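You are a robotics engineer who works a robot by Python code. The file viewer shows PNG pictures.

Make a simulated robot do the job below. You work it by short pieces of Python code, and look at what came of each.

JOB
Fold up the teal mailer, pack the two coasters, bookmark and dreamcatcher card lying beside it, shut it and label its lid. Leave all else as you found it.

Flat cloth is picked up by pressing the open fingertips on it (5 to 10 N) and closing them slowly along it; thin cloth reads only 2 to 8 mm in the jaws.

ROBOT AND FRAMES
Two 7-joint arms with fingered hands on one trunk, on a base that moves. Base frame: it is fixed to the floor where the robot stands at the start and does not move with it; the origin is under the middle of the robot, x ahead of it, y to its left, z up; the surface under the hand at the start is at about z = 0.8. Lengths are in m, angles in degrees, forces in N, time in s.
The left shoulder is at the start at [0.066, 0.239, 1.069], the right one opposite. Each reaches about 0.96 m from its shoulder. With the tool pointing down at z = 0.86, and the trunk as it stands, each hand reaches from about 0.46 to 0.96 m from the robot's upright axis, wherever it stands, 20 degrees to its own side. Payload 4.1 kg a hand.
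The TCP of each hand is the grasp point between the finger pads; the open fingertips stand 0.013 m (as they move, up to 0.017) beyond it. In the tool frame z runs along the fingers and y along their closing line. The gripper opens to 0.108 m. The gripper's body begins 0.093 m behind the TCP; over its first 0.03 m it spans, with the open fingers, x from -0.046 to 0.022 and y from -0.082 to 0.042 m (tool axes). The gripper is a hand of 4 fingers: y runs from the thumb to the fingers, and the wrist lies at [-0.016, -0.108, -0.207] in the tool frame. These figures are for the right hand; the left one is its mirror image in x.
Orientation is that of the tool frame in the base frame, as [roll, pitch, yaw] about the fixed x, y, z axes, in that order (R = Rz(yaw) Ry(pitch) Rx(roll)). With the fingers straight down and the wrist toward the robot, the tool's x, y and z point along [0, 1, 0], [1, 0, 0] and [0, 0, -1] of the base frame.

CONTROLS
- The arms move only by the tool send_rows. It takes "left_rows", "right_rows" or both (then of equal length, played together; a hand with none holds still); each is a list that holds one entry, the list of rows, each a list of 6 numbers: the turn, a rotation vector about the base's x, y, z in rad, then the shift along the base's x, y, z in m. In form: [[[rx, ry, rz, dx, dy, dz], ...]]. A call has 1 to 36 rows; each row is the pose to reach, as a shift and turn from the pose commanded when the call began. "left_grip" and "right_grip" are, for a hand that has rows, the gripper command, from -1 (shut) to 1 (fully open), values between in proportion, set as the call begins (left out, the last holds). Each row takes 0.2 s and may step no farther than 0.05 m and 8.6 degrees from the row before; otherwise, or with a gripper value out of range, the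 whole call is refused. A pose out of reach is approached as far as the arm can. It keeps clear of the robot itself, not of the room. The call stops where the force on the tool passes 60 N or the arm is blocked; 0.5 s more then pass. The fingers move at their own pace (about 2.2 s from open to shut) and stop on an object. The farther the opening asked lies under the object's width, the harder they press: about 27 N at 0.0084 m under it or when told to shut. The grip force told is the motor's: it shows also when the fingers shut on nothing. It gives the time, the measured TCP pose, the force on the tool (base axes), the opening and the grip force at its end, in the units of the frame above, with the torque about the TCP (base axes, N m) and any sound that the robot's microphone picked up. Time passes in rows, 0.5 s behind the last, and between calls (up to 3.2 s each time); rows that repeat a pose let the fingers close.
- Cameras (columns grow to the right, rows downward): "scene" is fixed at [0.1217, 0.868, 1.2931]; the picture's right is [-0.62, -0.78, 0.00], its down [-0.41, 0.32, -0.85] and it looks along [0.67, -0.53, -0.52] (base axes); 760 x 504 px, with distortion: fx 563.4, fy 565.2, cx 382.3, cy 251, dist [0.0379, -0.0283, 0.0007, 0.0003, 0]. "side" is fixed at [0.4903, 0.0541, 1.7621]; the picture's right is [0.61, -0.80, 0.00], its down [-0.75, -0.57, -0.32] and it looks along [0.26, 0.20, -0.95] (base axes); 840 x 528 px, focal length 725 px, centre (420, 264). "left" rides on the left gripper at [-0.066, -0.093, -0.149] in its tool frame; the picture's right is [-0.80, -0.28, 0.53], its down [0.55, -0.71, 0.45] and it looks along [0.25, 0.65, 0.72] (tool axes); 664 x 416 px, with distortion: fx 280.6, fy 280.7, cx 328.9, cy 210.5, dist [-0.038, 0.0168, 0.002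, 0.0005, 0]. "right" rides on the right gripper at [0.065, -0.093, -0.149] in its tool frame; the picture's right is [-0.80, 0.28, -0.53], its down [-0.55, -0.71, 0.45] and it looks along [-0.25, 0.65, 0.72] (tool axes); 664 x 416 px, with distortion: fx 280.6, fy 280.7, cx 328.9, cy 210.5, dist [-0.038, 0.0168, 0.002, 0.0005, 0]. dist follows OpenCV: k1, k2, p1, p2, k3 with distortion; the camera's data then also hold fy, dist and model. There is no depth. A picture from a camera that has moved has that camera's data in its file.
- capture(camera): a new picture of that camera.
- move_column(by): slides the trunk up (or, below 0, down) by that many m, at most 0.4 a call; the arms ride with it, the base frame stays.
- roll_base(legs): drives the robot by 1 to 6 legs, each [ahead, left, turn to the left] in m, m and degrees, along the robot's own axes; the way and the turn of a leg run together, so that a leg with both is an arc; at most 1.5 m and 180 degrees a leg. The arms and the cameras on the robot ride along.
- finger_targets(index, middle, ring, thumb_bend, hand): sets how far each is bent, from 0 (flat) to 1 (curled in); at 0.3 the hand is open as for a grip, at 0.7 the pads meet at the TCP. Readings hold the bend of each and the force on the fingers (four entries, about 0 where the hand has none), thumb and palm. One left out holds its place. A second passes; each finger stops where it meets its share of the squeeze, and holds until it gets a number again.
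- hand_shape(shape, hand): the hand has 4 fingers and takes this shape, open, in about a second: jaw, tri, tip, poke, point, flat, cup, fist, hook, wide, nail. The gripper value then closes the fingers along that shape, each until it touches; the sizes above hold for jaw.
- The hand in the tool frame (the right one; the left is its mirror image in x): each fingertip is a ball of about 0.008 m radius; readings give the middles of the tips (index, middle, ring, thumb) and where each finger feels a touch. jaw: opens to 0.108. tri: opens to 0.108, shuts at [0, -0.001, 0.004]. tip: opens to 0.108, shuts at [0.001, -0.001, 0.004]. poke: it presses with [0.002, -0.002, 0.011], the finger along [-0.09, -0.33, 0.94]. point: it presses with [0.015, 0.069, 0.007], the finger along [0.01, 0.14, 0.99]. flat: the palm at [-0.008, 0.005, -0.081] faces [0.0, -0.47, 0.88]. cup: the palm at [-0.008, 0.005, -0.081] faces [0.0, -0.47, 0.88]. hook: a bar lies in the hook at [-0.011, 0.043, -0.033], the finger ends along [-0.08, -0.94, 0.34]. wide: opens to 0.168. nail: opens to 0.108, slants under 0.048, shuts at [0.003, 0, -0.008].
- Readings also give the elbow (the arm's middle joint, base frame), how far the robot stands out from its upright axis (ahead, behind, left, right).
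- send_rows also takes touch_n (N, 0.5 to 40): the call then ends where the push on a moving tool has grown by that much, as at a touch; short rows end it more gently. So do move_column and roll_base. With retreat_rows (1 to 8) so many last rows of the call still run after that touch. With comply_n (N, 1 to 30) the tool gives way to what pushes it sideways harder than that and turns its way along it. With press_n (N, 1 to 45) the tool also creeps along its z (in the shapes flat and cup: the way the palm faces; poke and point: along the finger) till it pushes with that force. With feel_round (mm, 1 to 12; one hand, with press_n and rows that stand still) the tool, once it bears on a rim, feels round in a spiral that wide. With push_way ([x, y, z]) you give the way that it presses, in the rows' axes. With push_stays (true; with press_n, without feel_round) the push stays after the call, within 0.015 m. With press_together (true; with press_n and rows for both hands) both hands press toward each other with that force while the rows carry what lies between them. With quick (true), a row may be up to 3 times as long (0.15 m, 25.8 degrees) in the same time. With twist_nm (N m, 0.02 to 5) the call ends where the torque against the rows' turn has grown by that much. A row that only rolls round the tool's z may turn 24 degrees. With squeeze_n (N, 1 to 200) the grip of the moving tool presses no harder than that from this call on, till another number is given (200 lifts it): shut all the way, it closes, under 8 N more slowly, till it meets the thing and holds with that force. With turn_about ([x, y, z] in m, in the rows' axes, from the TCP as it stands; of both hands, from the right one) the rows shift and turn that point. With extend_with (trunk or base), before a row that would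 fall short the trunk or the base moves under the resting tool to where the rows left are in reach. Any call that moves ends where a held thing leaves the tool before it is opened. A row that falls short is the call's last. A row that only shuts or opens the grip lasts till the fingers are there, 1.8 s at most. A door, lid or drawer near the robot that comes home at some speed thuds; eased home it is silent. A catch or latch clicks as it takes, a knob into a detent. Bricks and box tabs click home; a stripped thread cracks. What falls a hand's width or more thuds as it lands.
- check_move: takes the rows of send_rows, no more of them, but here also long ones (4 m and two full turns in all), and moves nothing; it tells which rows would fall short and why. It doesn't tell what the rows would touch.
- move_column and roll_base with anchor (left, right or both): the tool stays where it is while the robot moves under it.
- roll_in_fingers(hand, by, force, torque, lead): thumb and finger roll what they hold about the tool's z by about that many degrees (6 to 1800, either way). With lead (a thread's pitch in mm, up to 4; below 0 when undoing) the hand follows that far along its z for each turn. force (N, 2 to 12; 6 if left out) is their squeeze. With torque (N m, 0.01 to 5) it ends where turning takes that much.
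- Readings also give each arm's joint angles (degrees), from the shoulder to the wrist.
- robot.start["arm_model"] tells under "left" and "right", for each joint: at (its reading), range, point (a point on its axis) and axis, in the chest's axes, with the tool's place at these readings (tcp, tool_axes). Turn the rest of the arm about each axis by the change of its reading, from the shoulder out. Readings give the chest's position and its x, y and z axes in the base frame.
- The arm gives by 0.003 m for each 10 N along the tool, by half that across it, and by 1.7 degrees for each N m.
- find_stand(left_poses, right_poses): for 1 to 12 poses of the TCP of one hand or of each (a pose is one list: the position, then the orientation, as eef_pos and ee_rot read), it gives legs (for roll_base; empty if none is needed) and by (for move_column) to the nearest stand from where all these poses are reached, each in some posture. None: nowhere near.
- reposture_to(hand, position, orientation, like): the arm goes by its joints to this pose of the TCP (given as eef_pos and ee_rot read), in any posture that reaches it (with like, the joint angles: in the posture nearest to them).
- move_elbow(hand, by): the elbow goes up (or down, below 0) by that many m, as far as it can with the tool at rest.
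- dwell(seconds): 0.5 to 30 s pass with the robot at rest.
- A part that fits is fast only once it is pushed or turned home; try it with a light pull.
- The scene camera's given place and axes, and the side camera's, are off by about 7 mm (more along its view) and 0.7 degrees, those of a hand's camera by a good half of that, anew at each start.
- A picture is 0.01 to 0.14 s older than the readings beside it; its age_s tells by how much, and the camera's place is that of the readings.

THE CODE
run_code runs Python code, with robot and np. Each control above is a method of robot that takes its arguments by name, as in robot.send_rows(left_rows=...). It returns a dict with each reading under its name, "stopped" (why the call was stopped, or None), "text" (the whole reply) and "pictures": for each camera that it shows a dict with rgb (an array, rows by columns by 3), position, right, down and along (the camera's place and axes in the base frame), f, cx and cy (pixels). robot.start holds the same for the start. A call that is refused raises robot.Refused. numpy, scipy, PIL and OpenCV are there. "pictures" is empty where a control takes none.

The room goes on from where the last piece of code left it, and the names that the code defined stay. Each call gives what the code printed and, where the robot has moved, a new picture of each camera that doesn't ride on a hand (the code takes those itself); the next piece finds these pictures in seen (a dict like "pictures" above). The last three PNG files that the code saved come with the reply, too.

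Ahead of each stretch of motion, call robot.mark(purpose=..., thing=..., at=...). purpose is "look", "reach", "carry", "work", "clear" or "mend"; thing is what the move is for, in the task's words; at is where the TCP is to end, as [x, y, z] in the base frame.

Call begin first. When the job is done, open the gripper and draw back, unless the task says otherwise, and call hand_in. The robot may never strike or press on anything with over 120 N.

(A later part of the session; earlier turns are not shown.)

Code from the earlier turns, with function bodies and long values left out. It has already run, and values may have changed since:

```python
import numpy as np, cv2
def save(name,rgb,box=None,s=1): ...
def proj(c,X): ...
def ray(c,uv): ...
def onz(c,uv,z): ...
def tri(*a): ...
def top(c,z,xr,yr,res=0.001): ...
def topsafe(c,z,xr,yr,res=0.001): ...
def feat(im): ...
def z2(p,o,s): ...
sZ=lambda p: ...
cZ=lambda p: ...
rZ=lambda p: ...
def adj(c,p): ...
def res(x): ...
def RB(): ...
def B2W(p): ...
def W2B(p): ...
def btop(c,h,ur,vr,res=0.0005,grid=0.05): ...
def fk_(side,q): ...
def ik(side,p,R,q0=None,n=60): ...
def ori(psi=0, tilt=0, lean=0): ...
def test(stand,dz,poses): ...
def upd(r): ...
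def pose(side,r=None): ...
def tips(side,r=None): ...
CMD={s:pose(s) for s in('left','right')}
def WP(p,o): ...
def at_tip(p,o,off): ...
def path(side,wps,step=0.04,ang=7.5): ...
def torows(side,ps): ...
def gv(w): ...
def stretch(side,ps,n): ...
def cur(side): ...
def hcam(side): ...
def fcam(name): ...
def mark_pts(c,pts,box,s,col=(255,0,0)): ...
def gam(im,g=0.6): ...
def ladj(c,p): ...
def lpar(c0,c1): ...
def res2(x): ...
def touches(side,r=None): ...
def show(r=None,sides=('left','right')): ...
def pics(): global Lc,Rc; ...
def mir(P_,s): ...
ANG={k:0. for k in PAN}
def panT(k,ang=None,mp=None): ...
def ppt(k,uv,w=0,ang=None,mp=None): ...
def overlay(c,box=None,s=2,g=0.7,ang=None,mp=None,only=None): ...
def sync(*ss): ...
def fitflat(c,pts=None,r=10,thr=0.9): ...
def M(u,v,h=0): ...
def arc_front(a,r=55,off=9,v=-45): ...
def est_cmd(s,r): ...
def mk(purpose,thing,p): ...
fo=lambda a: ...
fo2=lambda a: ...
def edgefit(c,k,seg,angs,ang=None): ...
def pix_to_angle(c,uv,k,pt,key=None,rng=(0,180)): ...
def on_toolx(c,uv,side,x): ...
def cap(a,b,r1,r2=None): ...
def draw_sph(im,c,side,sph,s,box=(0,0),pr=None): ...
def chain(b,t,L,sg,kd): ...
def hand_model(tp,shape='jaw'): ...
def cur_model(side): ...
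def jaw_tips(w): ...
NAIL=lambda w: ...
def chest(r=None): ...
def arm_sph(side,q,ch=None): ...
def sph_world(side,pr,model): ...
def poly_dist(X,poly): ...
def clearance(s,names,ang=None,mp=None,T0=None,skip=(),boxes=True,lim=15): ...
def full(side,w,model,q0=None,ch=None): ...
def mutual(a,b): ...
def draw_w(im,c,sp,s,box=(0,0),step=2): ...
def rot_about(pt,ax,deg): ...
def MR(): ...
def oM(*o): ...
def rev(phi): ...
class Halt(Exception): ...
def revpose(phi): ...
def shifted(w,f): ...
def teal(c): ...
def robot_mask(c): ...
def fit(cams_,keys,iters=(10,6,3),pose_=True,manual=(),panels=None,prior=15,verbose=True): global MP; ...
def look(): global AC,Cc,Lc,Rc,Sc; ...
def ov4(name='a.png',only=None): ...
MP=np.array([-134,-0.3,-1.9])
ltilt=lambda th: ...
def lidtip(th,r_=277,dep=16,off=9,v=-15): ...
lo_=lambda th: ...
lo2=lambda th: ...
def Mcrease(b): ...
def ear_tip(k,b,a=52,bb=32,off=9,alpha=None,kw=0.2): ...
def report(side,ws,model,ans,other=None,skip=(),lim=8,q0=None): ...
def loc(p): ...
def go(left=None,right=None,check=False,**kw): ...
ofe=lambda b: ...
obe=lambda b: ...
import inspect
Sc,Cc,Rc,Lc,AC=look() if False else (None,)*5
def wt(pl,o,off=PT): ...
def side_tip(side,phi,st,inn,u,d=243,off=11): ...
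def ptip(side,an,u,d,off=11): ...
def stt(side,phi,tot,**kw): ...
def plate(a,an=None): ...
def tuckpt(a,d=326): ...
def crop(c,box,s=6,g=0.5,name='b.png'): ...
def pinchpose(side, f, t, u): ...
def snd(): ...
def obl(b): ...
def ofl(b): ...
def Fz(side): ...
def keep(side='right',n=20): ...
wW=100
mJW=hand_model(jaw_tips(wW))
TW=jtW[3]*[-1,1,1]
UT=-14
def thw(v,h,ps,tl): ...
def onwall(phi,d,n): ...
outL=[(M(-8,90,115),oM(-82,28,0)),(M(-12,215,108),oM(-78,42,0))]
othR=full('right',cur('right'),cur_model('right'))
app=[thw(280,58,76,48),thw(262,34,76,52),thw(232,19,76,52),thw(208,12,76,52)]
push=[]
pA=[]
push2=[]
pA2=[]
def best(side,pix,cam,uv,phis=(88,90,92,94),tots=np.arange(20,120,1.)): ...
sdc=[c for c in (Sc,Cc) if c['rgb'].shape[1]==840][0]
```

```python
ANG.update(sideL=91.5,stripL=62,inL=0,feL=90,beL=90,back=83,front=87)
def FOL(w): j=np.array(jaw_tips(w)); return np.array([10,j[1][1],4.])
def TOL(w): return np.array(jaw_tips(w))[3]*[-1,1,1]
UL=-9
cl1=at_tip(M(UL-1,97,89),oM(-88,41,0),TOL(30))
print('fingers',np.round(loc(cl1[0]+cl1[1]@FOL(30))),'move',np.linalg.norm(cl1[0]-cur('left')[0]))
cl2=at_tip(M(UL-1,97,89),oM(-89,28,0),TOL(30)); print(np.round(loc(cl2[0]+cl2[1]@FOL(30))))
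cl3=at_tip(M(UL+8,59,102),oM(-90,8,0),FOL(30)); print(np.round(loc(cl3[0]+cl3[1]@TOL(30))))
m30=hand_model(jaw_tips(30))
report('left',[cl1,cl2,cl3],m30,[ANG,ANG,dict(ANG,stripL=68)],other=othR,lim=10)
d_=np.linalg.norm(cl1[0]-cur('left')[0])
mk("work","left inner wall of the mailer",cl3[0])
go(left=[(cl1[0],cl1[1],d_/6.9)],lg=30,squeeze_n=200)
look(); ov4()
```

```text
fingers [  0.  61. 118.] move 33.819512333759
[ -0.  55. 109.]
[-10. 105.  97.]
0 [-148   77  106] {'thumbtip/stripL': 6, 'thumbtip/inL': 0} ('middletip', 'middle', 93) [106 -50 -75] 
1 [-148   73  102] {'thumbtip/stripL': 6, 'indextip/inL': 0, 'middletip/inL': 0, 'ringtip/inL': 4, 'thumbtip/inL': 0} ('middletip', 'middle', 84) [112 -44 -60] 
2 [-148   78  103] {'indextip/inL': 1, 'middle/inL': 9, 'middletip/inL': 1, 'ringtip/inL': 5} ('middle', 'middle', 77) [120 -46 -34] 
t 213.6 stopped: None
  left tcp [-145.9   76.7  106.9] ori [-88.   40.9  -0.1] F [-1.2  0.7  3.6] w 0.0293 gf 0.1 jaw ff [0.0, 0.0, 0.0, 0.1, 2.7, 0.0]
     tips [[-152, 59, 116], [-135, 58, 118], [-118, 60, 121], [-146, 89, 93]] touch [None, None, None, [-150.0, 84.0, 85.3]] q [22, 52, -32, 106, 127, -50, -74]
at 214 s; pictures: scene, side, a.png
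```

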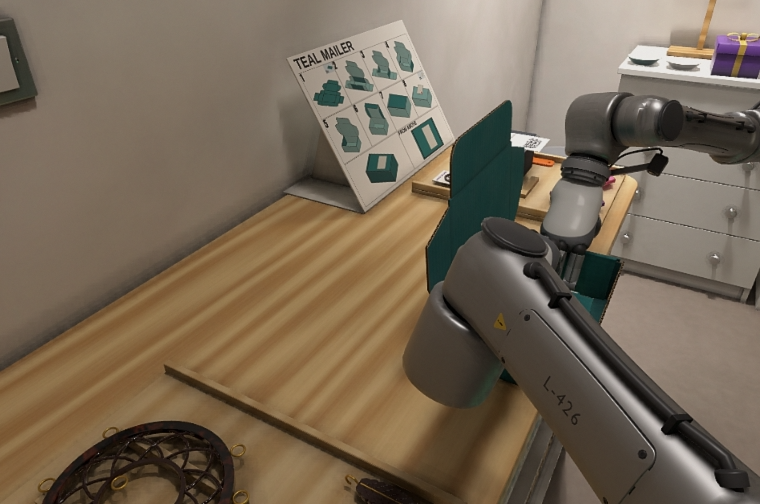

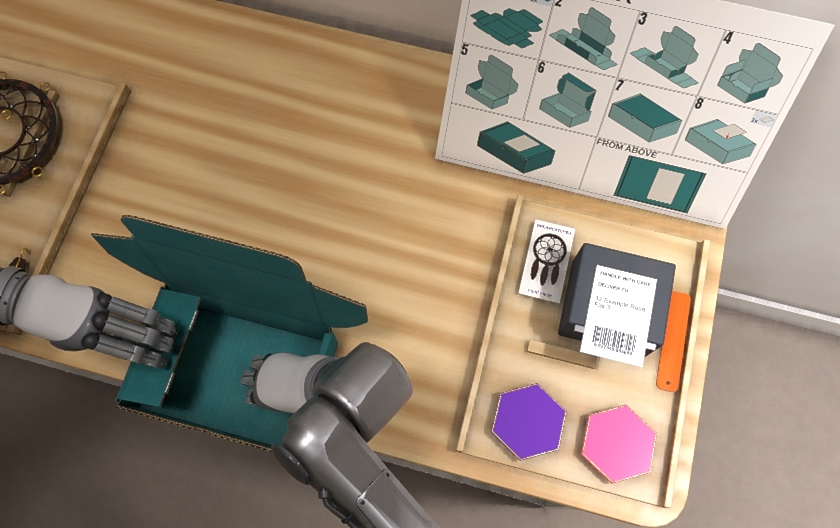

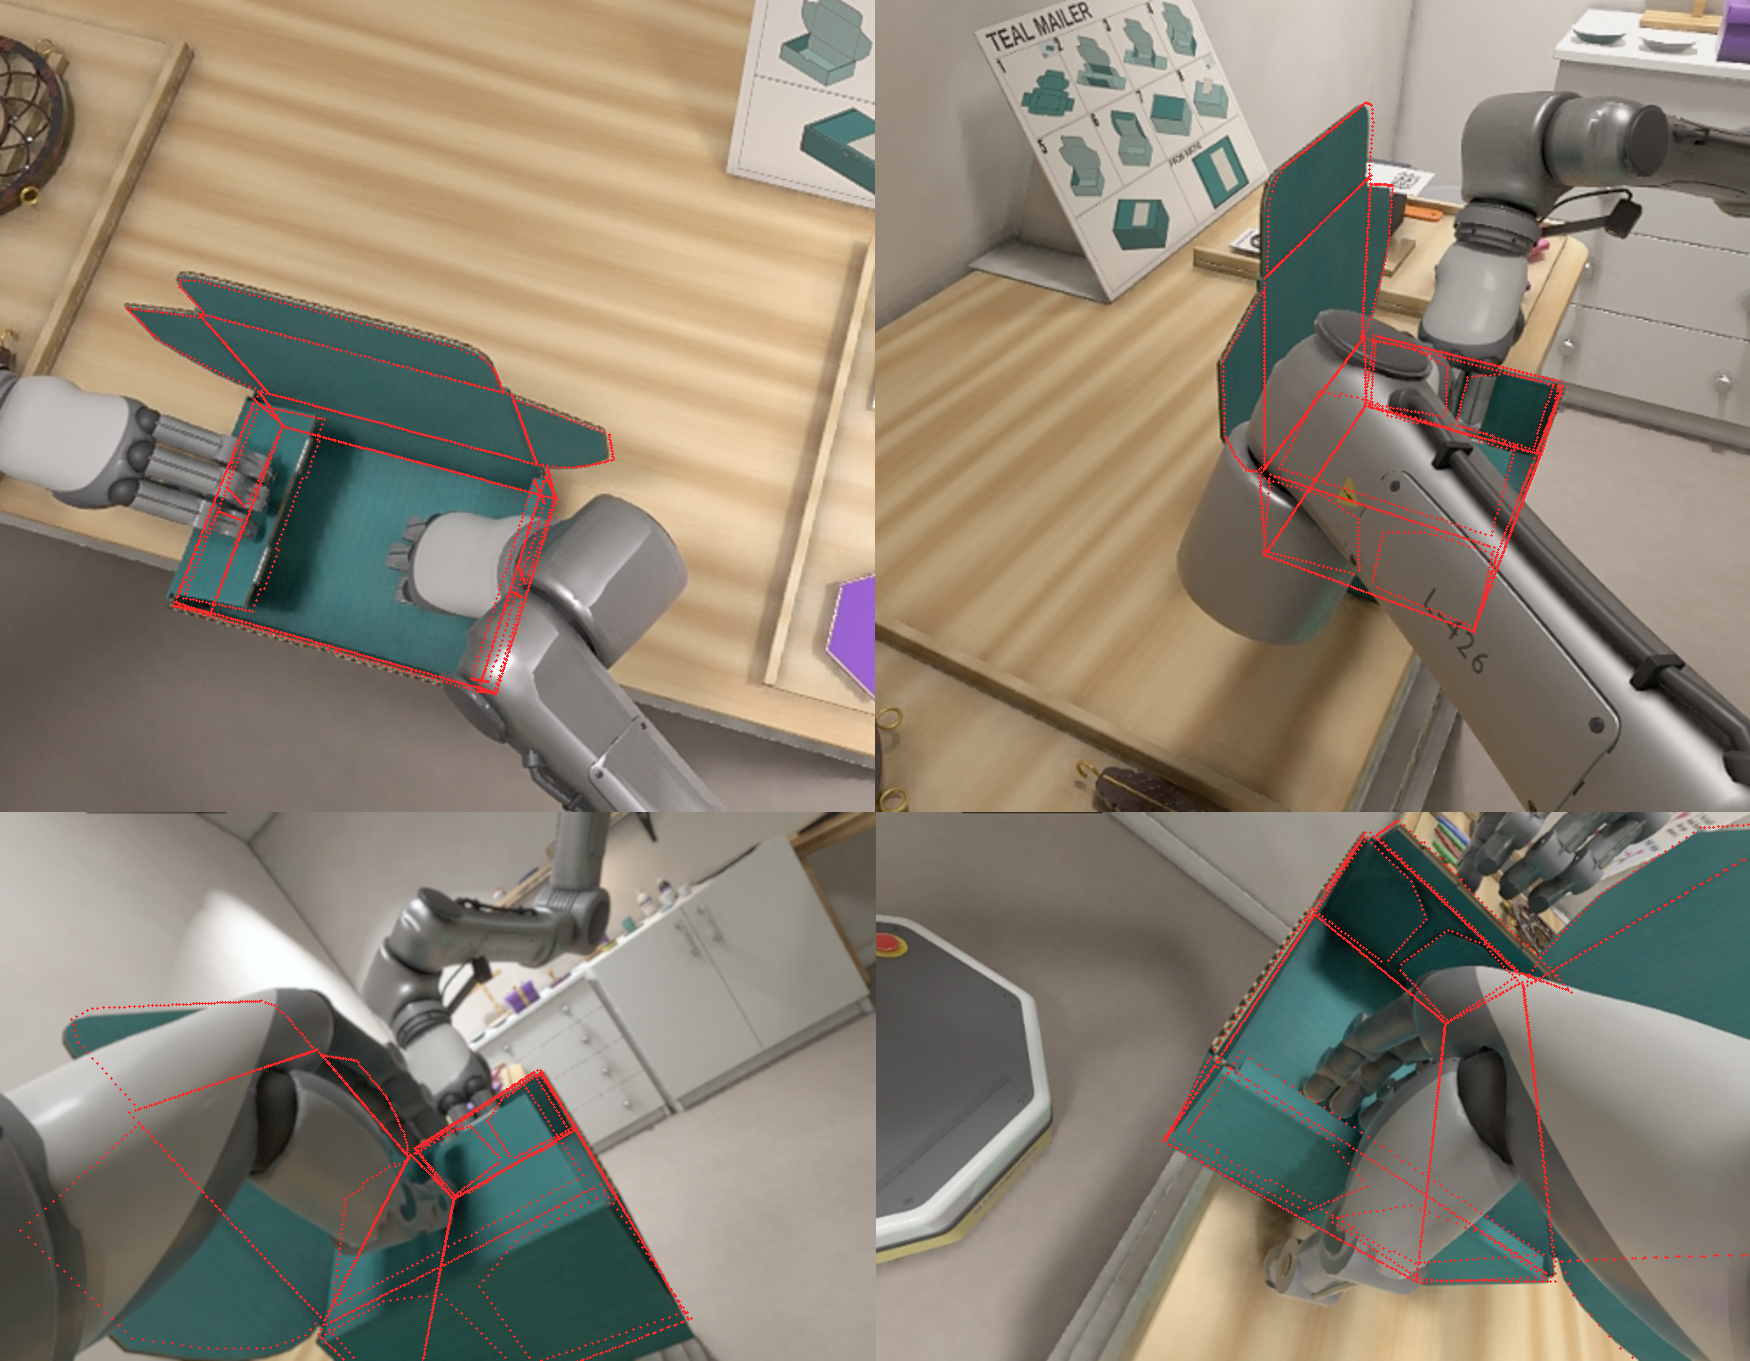

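```python
cl2=at_tip(M(UL+8,58,110),oM(-89,27,0),FOL(26))
cl3=at_tip(M(UL+8,58,101),oM(-90,10,0),FOL(26))
go(left=[cl2,cl3])
op1=at_tip(M(UL+8,58,99),oM(-90,16,0),FOL(58))
LS=[pinchpose('L',f,t,UL+8) for f,t in [((57,88),(128,62)),((56,78),(123,50)),((55,65),(122,47)),((60,48.5),(122,40)),((70.5,33),(122,31)),((77,14),(122.5,21))]]
print([round(w,1) for p,w in LS])
d_=np.linalg.norm(op1[0]-cl3[0])
go(left=[(op1[0],op1[1],d_/2.9),(LS[0][0][0],LS[0][0][1],10),(LS[1][0][0],LS[1][0][1],8)],lg=58)
look(); ANG.update(stt('L',90,95)); ov4()
```

```text
t 215.9 stopped: None
  left tcp [-150.4   74.   102.2] ori [-89.9  10.1   0. ] F [0.4 0.5 1.4] w 0.0319 gf 0.1 jaw ff [1.3, 0.0, 0.0, 0.0, 0.1, 0.0]
     tips [[-160, 52, 102], [-140, 51, 101], [-123, 52, 105], [-149, 97, 96]] touch [[-159.7, 49.4, 93.6], None, None, None] q [42, 60, -56, 120, 91, -47, -34]
[np.float64(59.6), np.float64(56.6), np.float64(53.4), np.float64(46.6), np.float64(35.5), np.float64(30.0)]
t 218.0 stopped: None
  left tcp [-149.5   88.1   67.4] ori [-89.9  23.7  -0.1] F [-0.4  0.2  1.5] w 0.0585 gf 0.0 jaw ff [0.1, 1.8, 0.0, 0.0, 0.5, 0.0]
     tips [[-156, 52, 79], [-139, 53, 77], [-121, 53, 81], [-146, 122, 49]] touch [None, [-139.3, 50.8, 69.5], None, [-145.0, 113.9, 50.1]] q [32, 58, -48, 111, 112, -44, -61]
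at 218 s; pictures: scene, side, a.png
```

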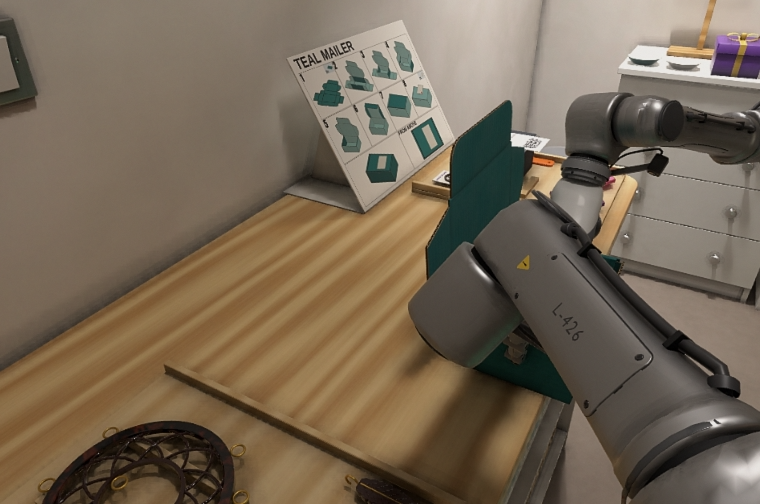

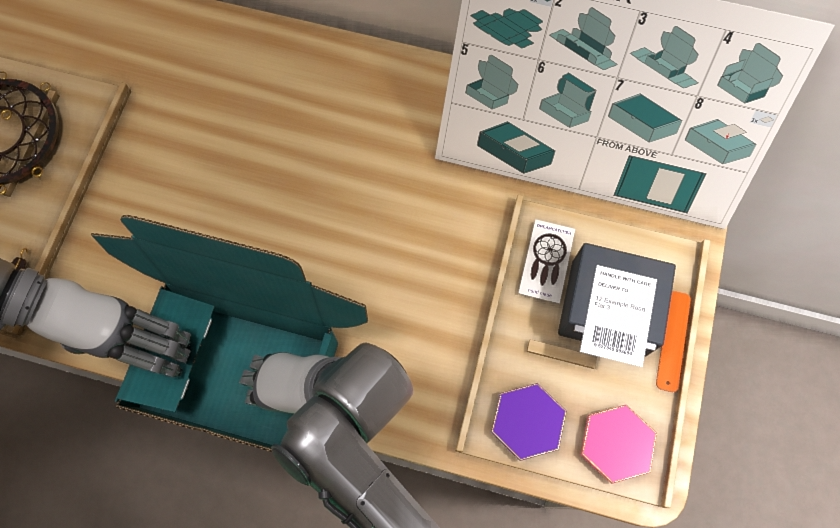

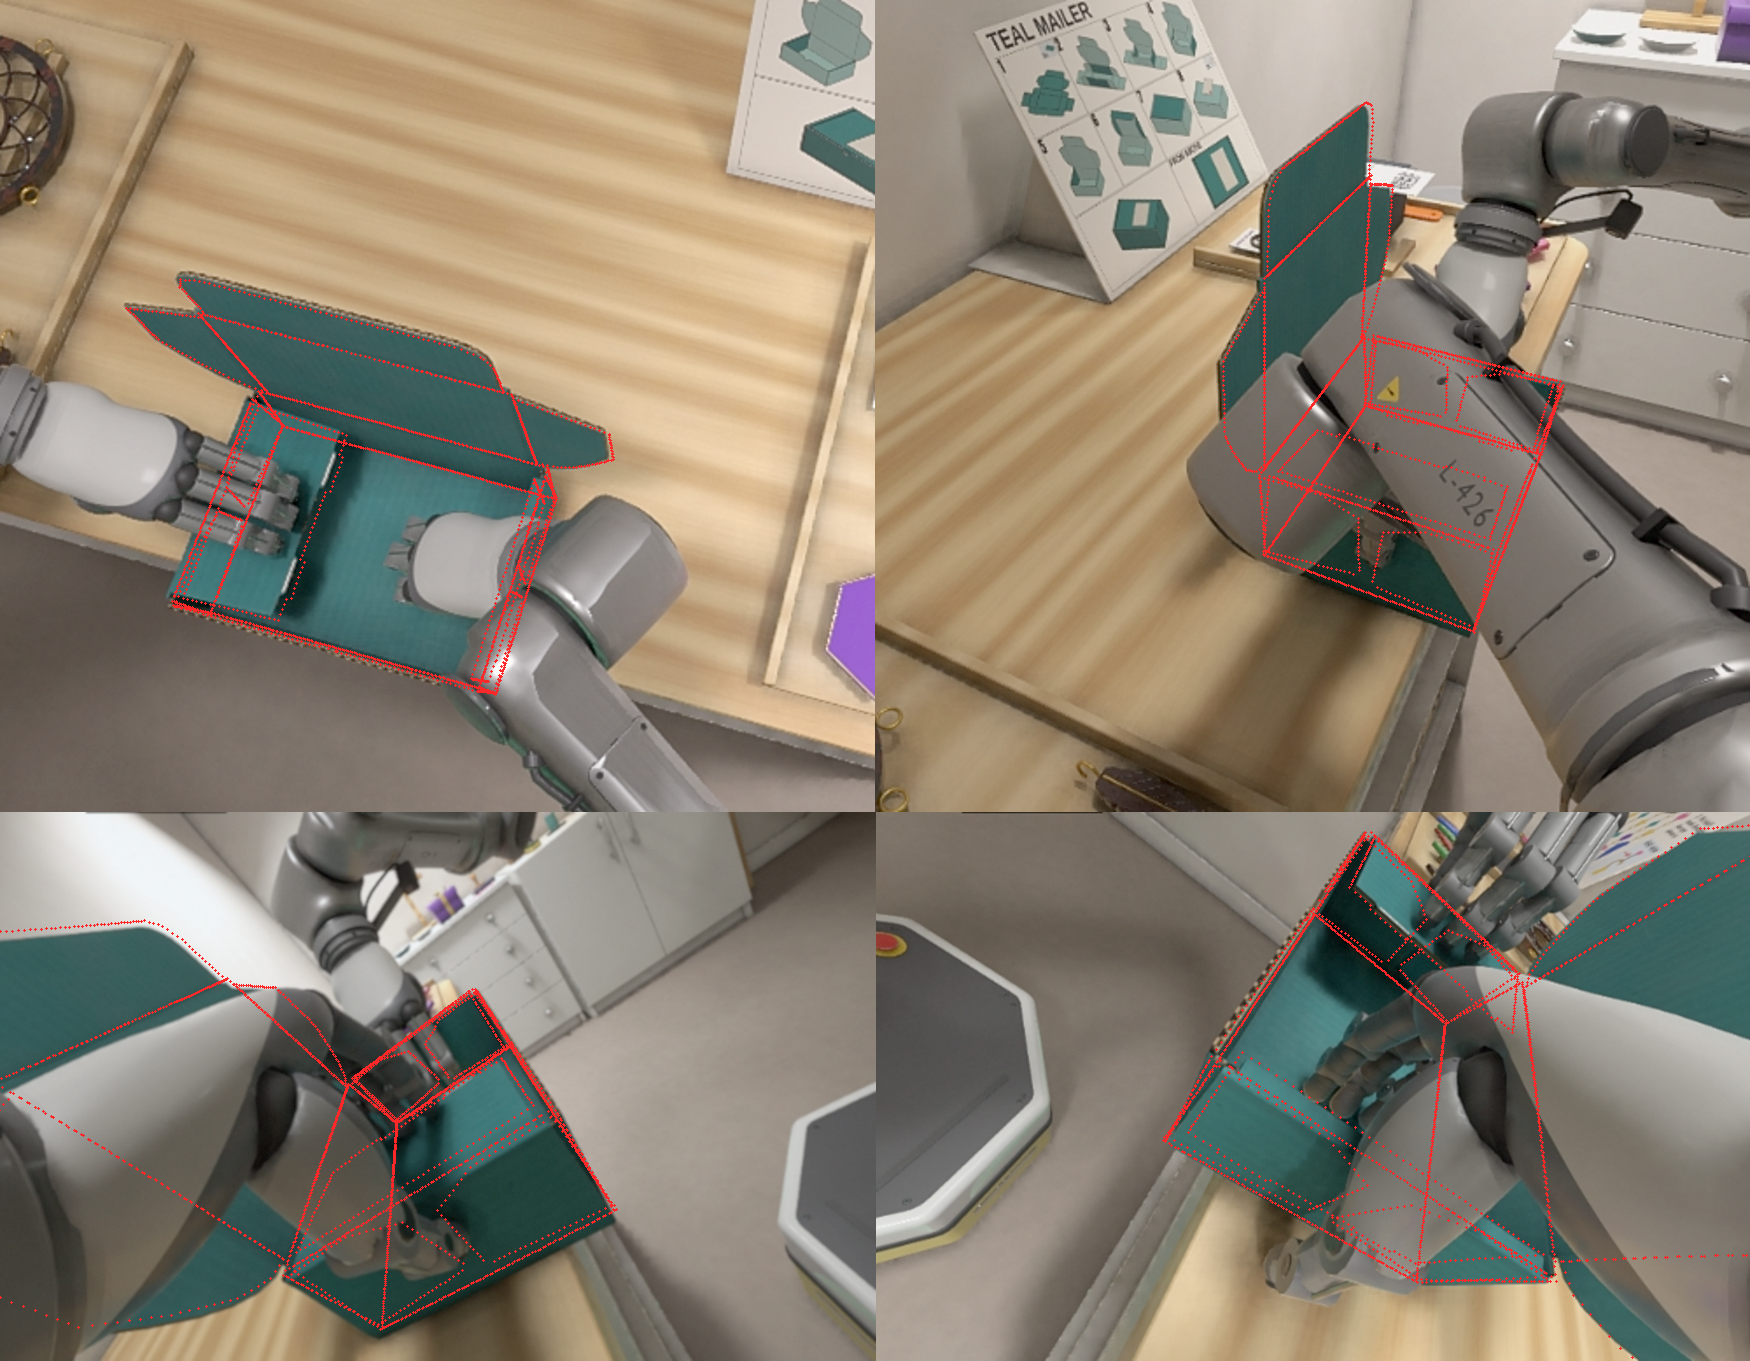

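```python
LS2=[pinchpose('L',f,t,UL+8) for f,t in [((54,65),(121,47)),((59,48.5),(121,40)),((69.5,32),(121,30)),((77,13),(122,21)),((91,12),(121.5,18))]]
go(left=[(LS2[0][0][0],LS2[0][0][1],8)],lg=54.5,quiet=True)
go(left=[(LS2[1][0][0],LS2[1][0][1],8)],lg=47.5); 
go(left=[(LS2[2][0][0],LS2[2][0][1],8)],lg=38); 
go(left=[(LS2[3][0][0],LS2[3][0][1],7)],lg=32); snd()
go(left=[(LS2[4][0][0],LS2[4][0][1],2)]+[LS2[4][0]]*3,lg=0,squeeze_n=200); snd()
show()
look(); ANG.update(stt('L',90,180)); ov4()
```

```text
t 219.8 stopped: None
  left tcp [-148.    88.8   47.1] ori [-90.    9.   -0.1] F [0.3 3.1 3.8] w 0.0472 gf 5.5 jaw ff [0.3, 1.9, 0.0, 0.0, 3.9, 0.0]
     tips [[-155, 58, 48], [-138, 57, 49], [-120, 61, 51], [-145, 120, 39]] touch [[-155.8, 62.7, 42.8], [-139.6, 58.6, 39.2], None, [-145.1, 113.5, 38.9]] q [40, 58, -60, 115, 91, -44, -40]
t 220.7 stopped: None
  left tcp [-148.5   92.7   36.3] ori [-90.    3.9   0.4] F [0.7 0.6 3.2] w 0.0397 gf 8.0 jaw ff [1.3, 0.9, 0.2, 0.0, 4.6, 0.0]
     tips [[-158, 67, 34], [-139, 66, 34], [-121, 69, 37], [-147, 121, 32]] touch [[-157.1, 72.0, 29.5], [-141.0, 69.6, 27.7], None, [-146.5, 114.4, 32.2]] q [42, 57, -63, 115, 84, -46, -35]
t 221.9 stopped: None
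  left tcp [-148.6   95.9   21.5] ori [-89.8  -8.3   0.3] F [-0.3  5.4  4.7] w 0.0315 gf 3.6 jaw ff [0.8, 0.7, 0.0, 0.1, 6.8, 0.0]
     tips [[-157, 78, 16], [-139, 78, 16], [-121, 77, 19], [-148, 120, 23]] touch [[-156.9, 83.5, 13.2], [-138.3, 84.6, 14.2], None, [-147.5, 113.8, 23.5]] q [45, 54, -68, 116, 72, -55, -23]
extra: []
t 223.9 stopped: None
  left tcp [-147.7  105.    20.4] ori [-89.7  -8.5   0.5] F [ 1.5 10.9  6.4] w 0.0114 gf 27.5 jaw ff [7.7, 3.3, 0.6, 0.0, 22.6, 0.0]
     tips [[-156, 98, 17], [-138, 97, 18], [-120, 96, 20], [-148, 116, 20]] touch [[-155.4, 103.1, 16.5], [-138.0, 103.4, 18.4], [-121.0, 103.5, 20.7], [-149.1, 111.4, 20.3]] q [45, 54, -68, 116, 72, -54, -24]
extra: []
t 223.9 stopped: None
  left tcp [-147.7  105.    20.4] ori [-89.7  -8.5   0.5] F [ 1.5 10.9  6.4] w 0.0114 gf 27.5 jaw ff [7.7, 3.3, 0.6, 0.0, 22.6, 0.0]
     tips [[-156, 98, 17], [-138, 97, 18], [-120, 96, 20], [-148, 116, 20]] touch [[-155.4, 103.1, 16.5], [-138.0, 103.4, 18.4], [-121.0, 103.5, 20.7], [-149.1, 111.4, 20.3]] q [45, 54, -68, 116, 72, -54, -24]
  right tcp [-150.4  -95.2   15.6] ori [89.1 -2.8 -0.8] F [-0.4 -3.5 19. ] w 0.0744 gf 0.0 jaw ff [5.5, 13.4, 0.0, 0.0, 0.0, 0.1]
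     tips [[-159, -50, 9], [-140, -50, 10], [-123, -50, 14], [-146, -141, 16]] touch [[-162.0, -45.7, 0.6], [-140.2, -51.5, 0.5], None, None] q [30, 28, -44, 110, 59, -76, -31]
at 224 s; pictures: scene, side, a.png
```

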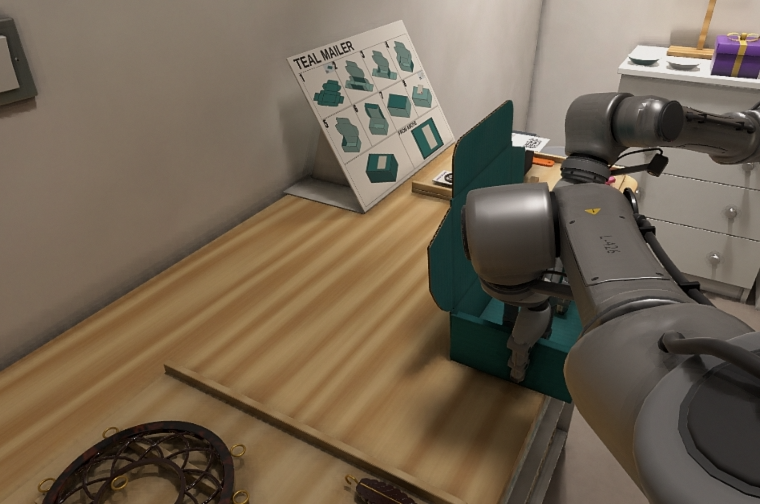

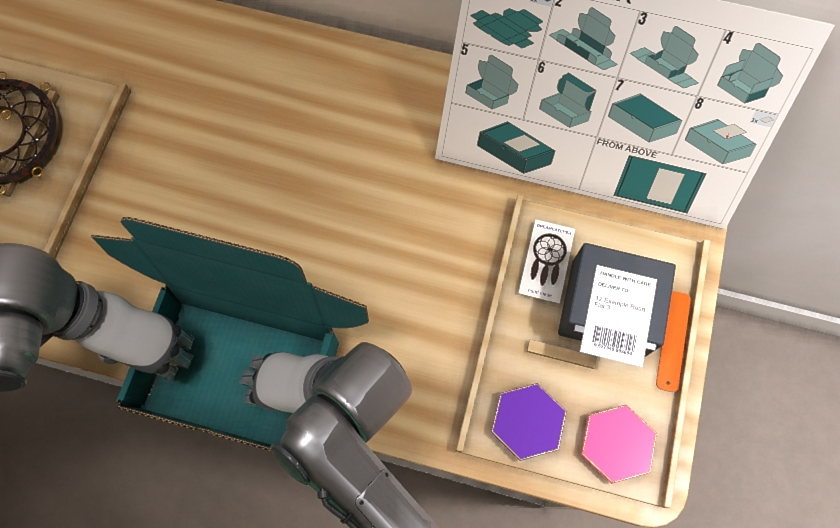

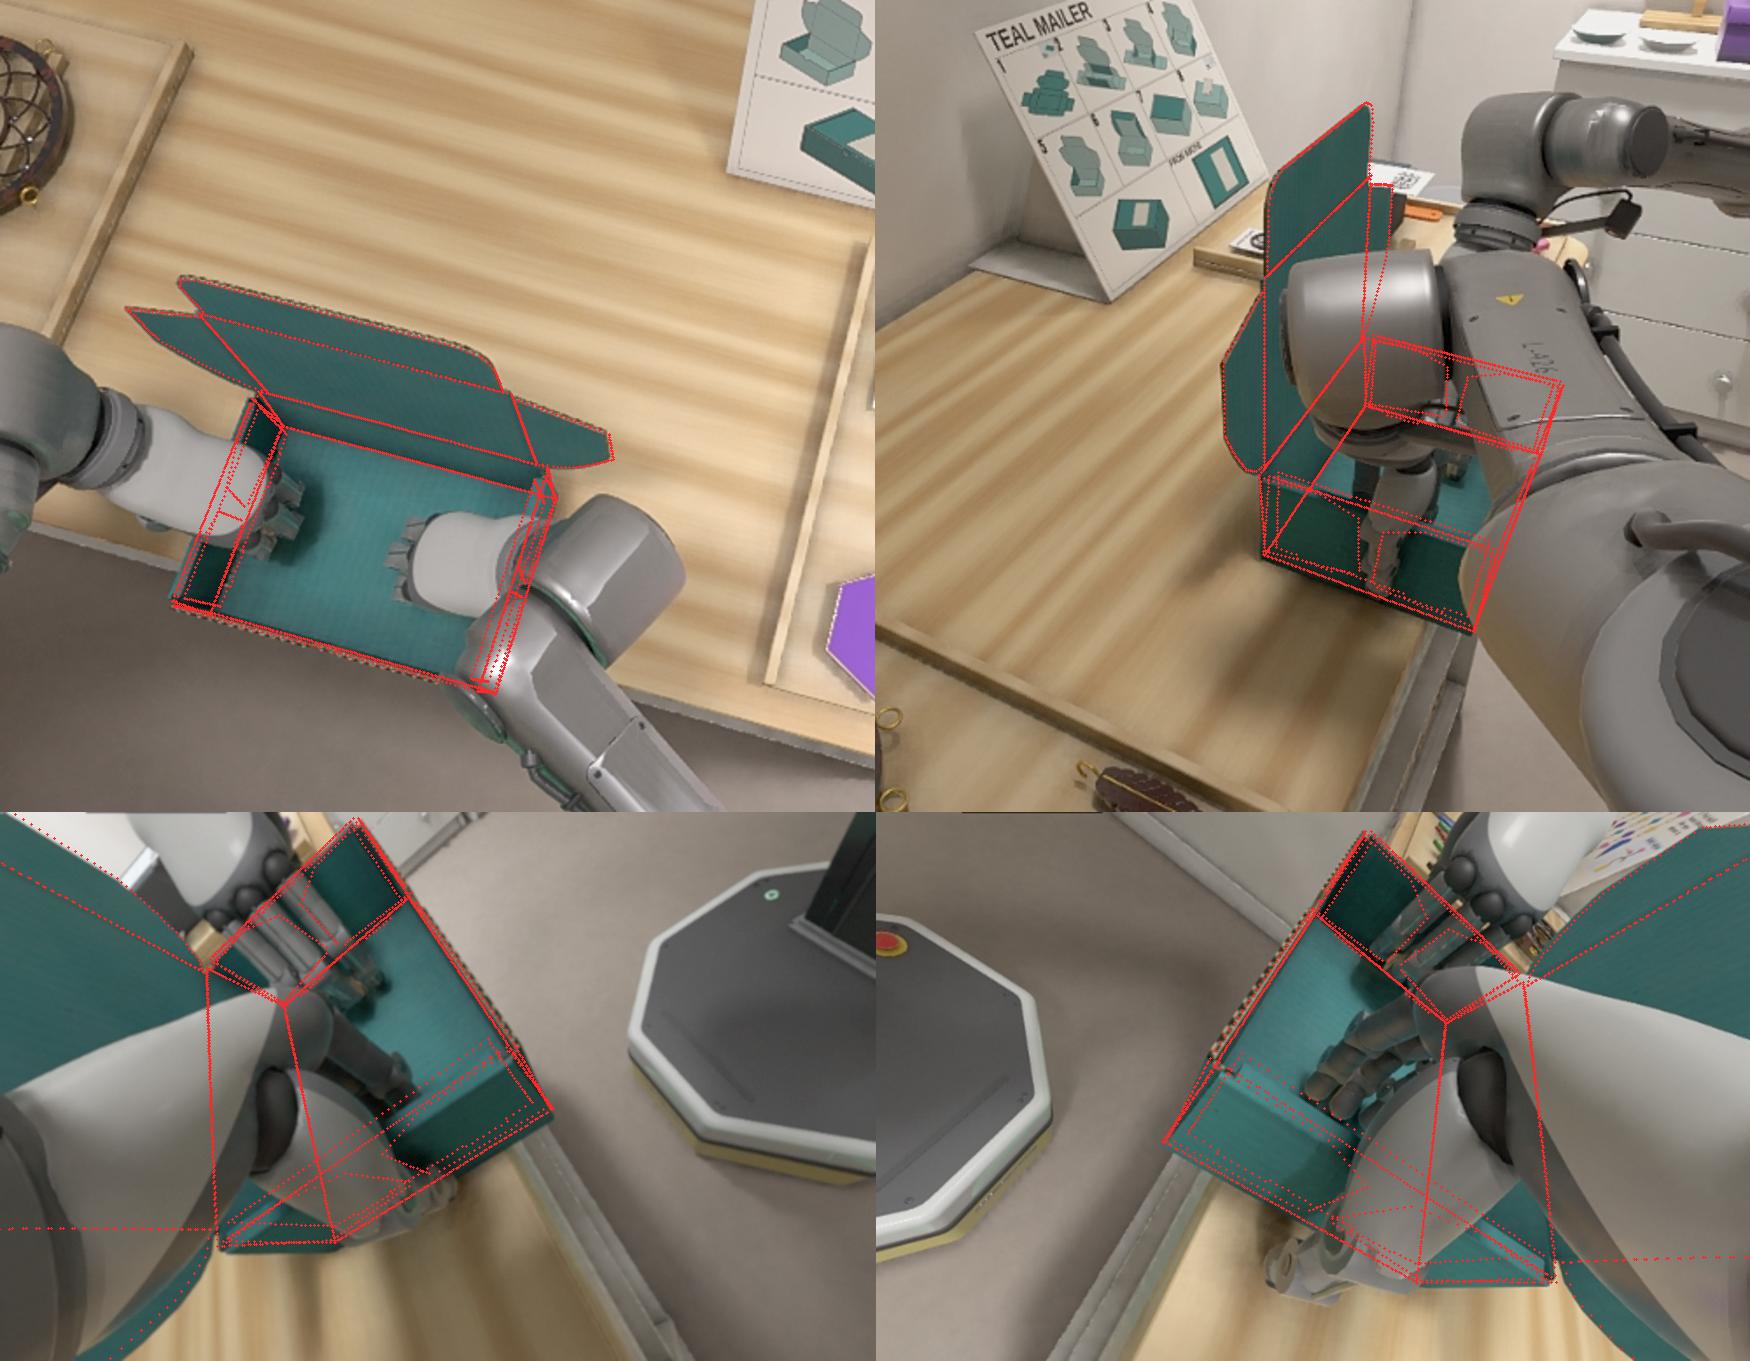

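```python
sync()
pL,RL=cur('left'); pR,RR=cur('right')
pR2=np.array([pR[0]+3,-110.0,22]); RR2=oM(90,-4,0)
mk("reach","right side wall of the mailer",pR2)
go(right=[(pR+[0,-1,7],RR2),(pR2,RR2,2.6),(pR2,RR2)],rg=0,squeeze_n=15)
show()
```

```text
t 226.0 stopped: None
  right tcp [-149.5 -109.6   15.9] ori [90.2 -4.7  0.5] F [-0.4  2.2  6. ] w 0.0388 gf 0.0 jaw ff [5.4, 0.1, 0.1, 0.1, 0.0, 0.0]
     tips [[-158, -76, 9], [-140, -90, 10], [-123, -94, 15], [-147, -136, 15]] touch [[-161.3, -75.0, 0.2], None, None, None] q [31, 30, -44, 110, 61, -78, -31]
t 226.0 stopped: None
  left tcp [-148.6  100.6   19. ] ori [-90.2  -8.5   0.1] F [0.7 0.8 4.2] w 0.0126 gf 27.6 jaw ff [9.7, 5.5, 3.4, 0.0, 19.4, 0.1]
     tips [[-156, 92, 15], [-139, 92, 17], [-121, 91, 18], [-150, 112, 20]] touch [[-156.9, 97.3, 15.1], [-139.3, 96.7, 16.8], [-121.6, 97.5, 18.7], [-149.1, 106.1, 20.2]] q [45, 54, -68, 116, 72, -54, -24]
  right tcp [-149.5 -109.6   15.9] ori [90.2 -4.7  0.5] F [-0.4  2.2  6. ] w 0.0388 gf 0.0 jaw ff [5.4, 0.1, 0.1, 0.1, 0.0, 0.0]
     tips [[-158, -76, 9], [-140, -90, 10], [-123, -94, 15], [-147, -136, 15]] touch [[-161.3, -75.0, 0.2], None, None, None] q [31, 30, -44, 110, 61, -78, -31]
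at 226 s; pictures: scene, side
```

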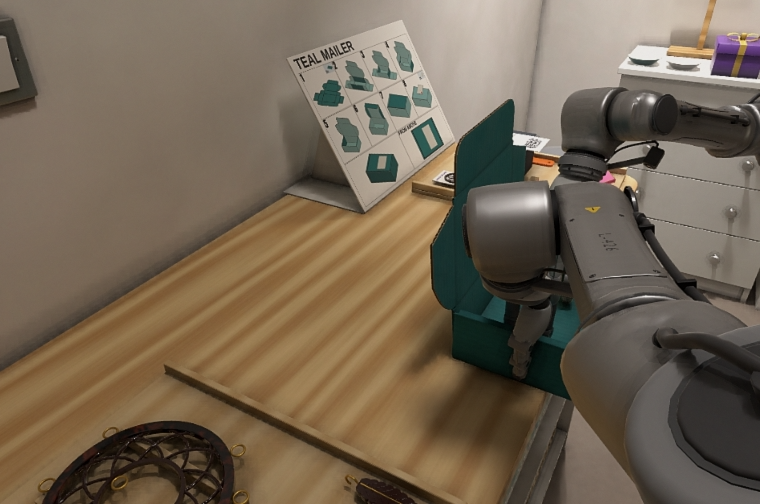

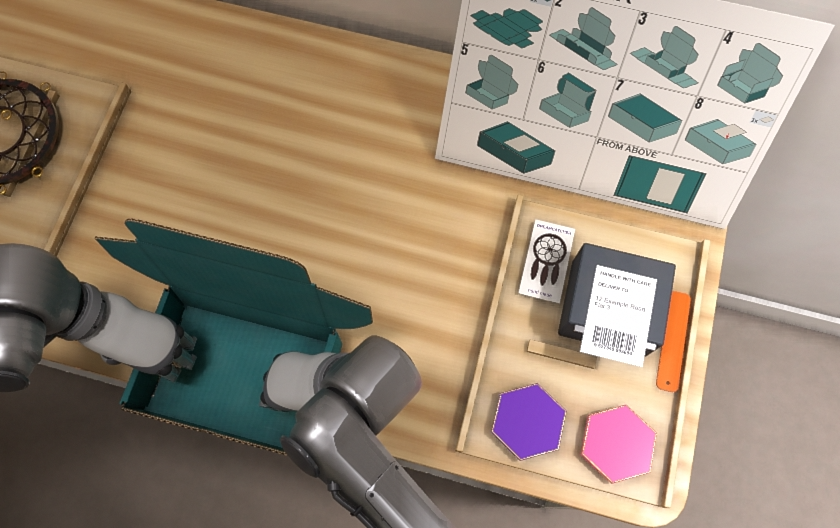

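```python
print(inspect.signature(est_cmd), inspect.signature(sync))
def toB(c): return W2B(c[0])*1000
print({s:np.round(toB(CMD[s]),1) for s in CMD})
# the true command of the right hand lies about 2.5 mm under its measured pose (6 N)
sync()
CMD['right']=(CMD['right'][0]+np.array([0,0,-0.002]),CMD['right'][1])
CMD['left']=(CMD['left'][0]+np.array([0,0,-0.0013]),CMD['left'][1])
pR2=np.array([-148.5,-116.0,24]); 
go(right=[(np.array([-149,-113,24.]),RR2),(pR2,RR2),(pR2,RR2),(pR2,RR2)],rg=0,squeeze_n=15)
show()
```

```text
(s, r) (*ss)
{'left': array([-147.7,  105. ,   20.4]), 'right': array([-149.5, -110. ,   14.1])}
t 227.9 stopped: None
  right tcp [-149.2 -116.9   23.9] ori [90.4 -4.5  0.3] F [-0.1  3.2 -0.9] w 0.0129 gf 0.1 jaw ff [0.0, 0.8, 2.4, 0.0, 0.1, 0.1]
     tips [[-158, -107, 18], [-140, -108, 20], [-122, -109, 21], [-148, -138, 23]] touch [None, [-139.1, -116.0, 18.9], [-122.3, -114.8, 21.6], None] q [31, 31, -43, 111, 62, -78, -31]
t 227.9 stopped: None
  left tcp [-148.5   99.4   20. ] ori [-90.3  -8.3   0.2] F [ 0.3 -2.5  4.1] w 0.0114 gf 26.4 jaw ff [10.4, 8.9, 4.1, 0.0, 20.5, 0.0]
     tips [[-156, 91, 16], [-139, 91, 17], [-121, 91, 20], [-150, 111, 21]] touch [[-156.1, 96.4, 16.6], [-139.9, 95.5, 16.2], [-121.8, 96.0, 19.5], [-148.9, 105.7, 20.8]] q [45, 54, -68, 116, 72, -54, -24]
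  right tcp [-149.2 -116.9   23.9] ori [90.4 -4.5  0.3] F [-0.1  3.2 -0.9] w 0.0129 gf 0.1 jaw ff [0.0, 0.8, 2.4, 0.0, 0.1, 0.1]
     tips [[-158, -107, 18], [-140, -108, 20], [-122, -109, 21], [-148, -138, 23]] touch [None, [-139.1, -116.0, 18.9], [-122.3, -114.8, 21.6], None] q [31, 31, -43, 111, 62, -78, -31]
at 228 s; pictures: scene, side
```

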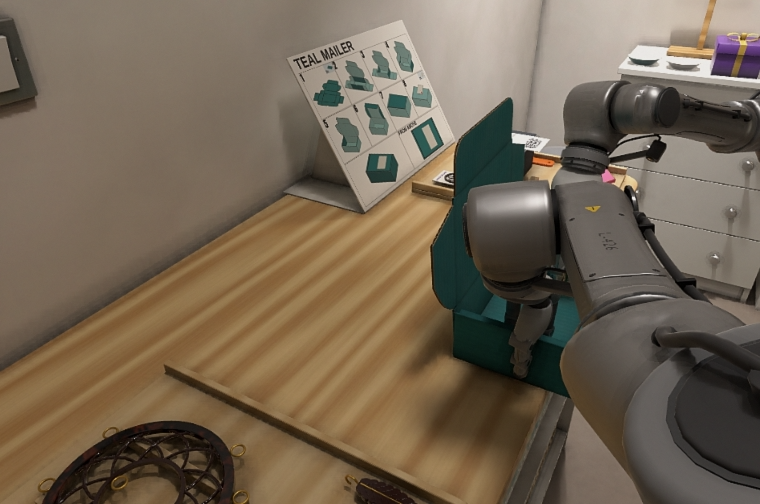

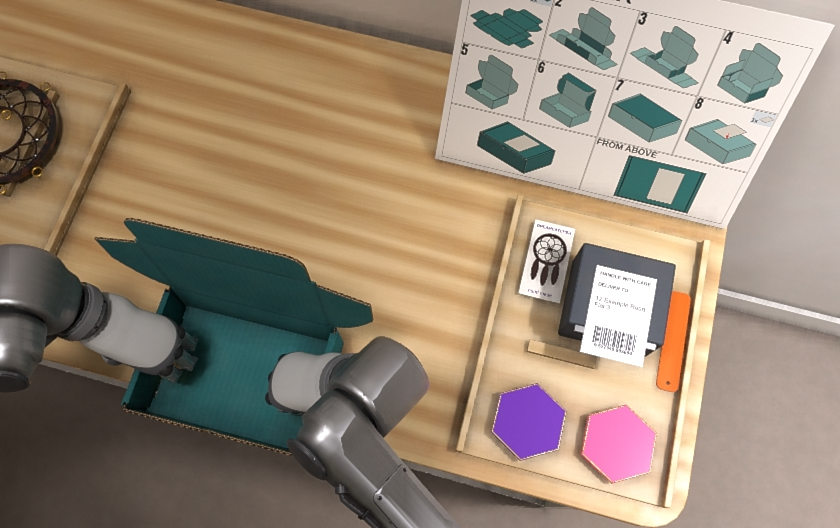

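```python
pL,RL=cur('left')
cL=toB(CMD['left']); cR=toB(CMD['right'])
mk("carry","mailer, onto the bench",cR+[130,-50,0])
go(left=[(cL,RL),(cL,RL),(cL+[3,0,5],RL),(cL+[6,0,10],RL)],right=[(cR+[0,-2,0],RR2),(cR+[0,-2,0],RR2),(cR+[3,-2,4],RR2),(cR+[6,-2,8],RR2)],rg=0,lg=0,squeeze_n=15,held=True)
```

```text
t 229.4 stopped: None
  left tcp [-143.3   98.6   28. ] ori [-90.3  -8.3   0.1] F [ 0.2 -4.7  0.9] w 0.012 gf 14.8 jaw ff [5.6, 7.0, 2.4, 0.1, 9.4, 0.0]
     tips [[-151, 88, 23], [-134, 89, 24], [-117, 89, 27], [-144, 109, 28]] touch [[-153.1, 93.3, 23.9], [-134.4, 93.8, 24.2], [-116.1, 94.6, 27.7], [-144.4, 102.9, 28.4]] q [46, 54, -68, 116, 74, -55, -24]
  right tcp [-143.1 -119.1   31.2] ori [90.4 -4.4  0.3] F [ 0.6  5.7 -0.2] w 0.007 gf 15.1 jaw ff [7.8, 4.9, 3.6, 0.0, 11.1, 0.1]
     tips [[-151, -114, 26], [-134, -113, 27], [-116, -112, 29], [-143, -133, 30]] touch [[-152.2, -118.0, 27.4], [-132.9, -117.4, 26.9], [-116.3, -118.1, 29.6], [-143.0, -127.6, 31.2]] q [32, 31, -43, 111, 63, -79, -31]
at 229 s; pictures: scene, side
```

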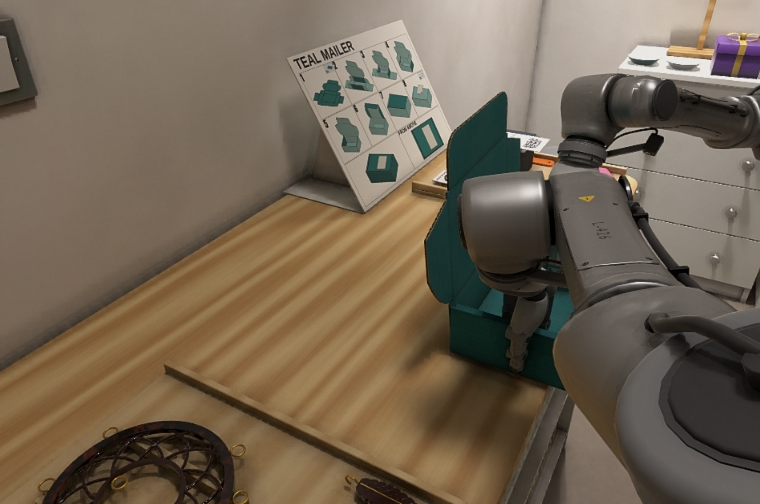

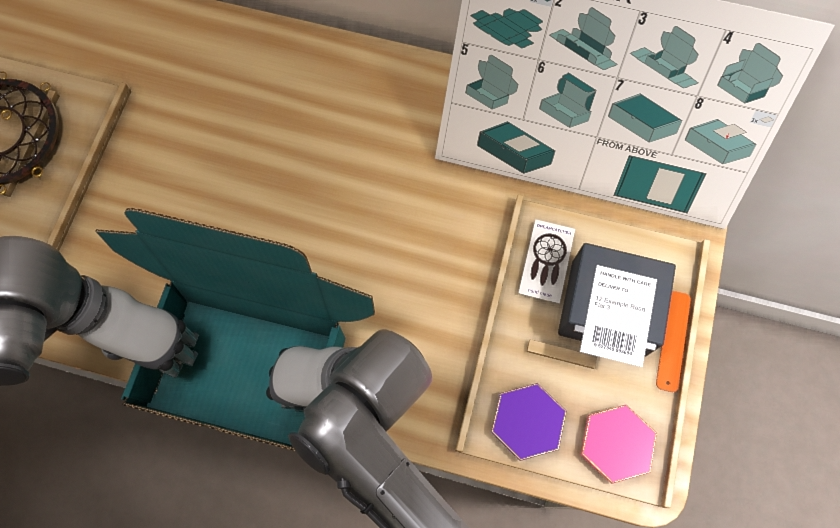

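```python
r=robot.roll_base(legs=[[0.115,-0.042,0]]); upd(r); print(r['stopped'], r['robot x, y, heading'])
show()
for s in ('left','right'): print(s, np.round(toB(CMD[s]),1))
```

```text
None [0.1229, 0.1146, 20.7]
t 231.4 stopped: None
  left tcp [-26.3  53.3  26.7] ori [-90.3  -8.3   0.2] F [-0.5 -5.9 -0.3] w 0.012 gf 14.9 jaw ff [5.1, 6.6, 2.4, 0.0, 8.4, 0.1]
     tips [[-36, 43, 22], [-17, 43, 23], [0, 44, 26], [-27, 64, 27]] touch [[-34.9, 48.0, 21.5], [-17.5, 48.9, 22.6], [-0.4, 49.2, 26.2], [-26.5, 59.0, 26.5]] q [46, 54, -68, 116, 73, -55, -24]
  right tcp [ -27.5 -163.2   31. ] ori [90.5 -4.4  0.3] F [ 0.1  5.8 -0.7] w 0.0071 gf 15.4 jaw ff [7.9, 4.8, 4.1, 0.1, 11.2, 0.1]
     tips [[-36, -158, 26], [-18, -157, 27], [0, -156, 29], [-27, -177, 30]] touch [[-36.7, -162.2, 27.6], [-17.3, -161.6, 27.2], [-0.9, -161.0, 30.3], [-27.3, -172.3, 30.8]] q [32, 31, -43, 111, 63, -79, -31]
left [-142.6  100.6   27.7]
right [-143.2 -119.9   31.2]
at 231 s; pictures: scene, side
```

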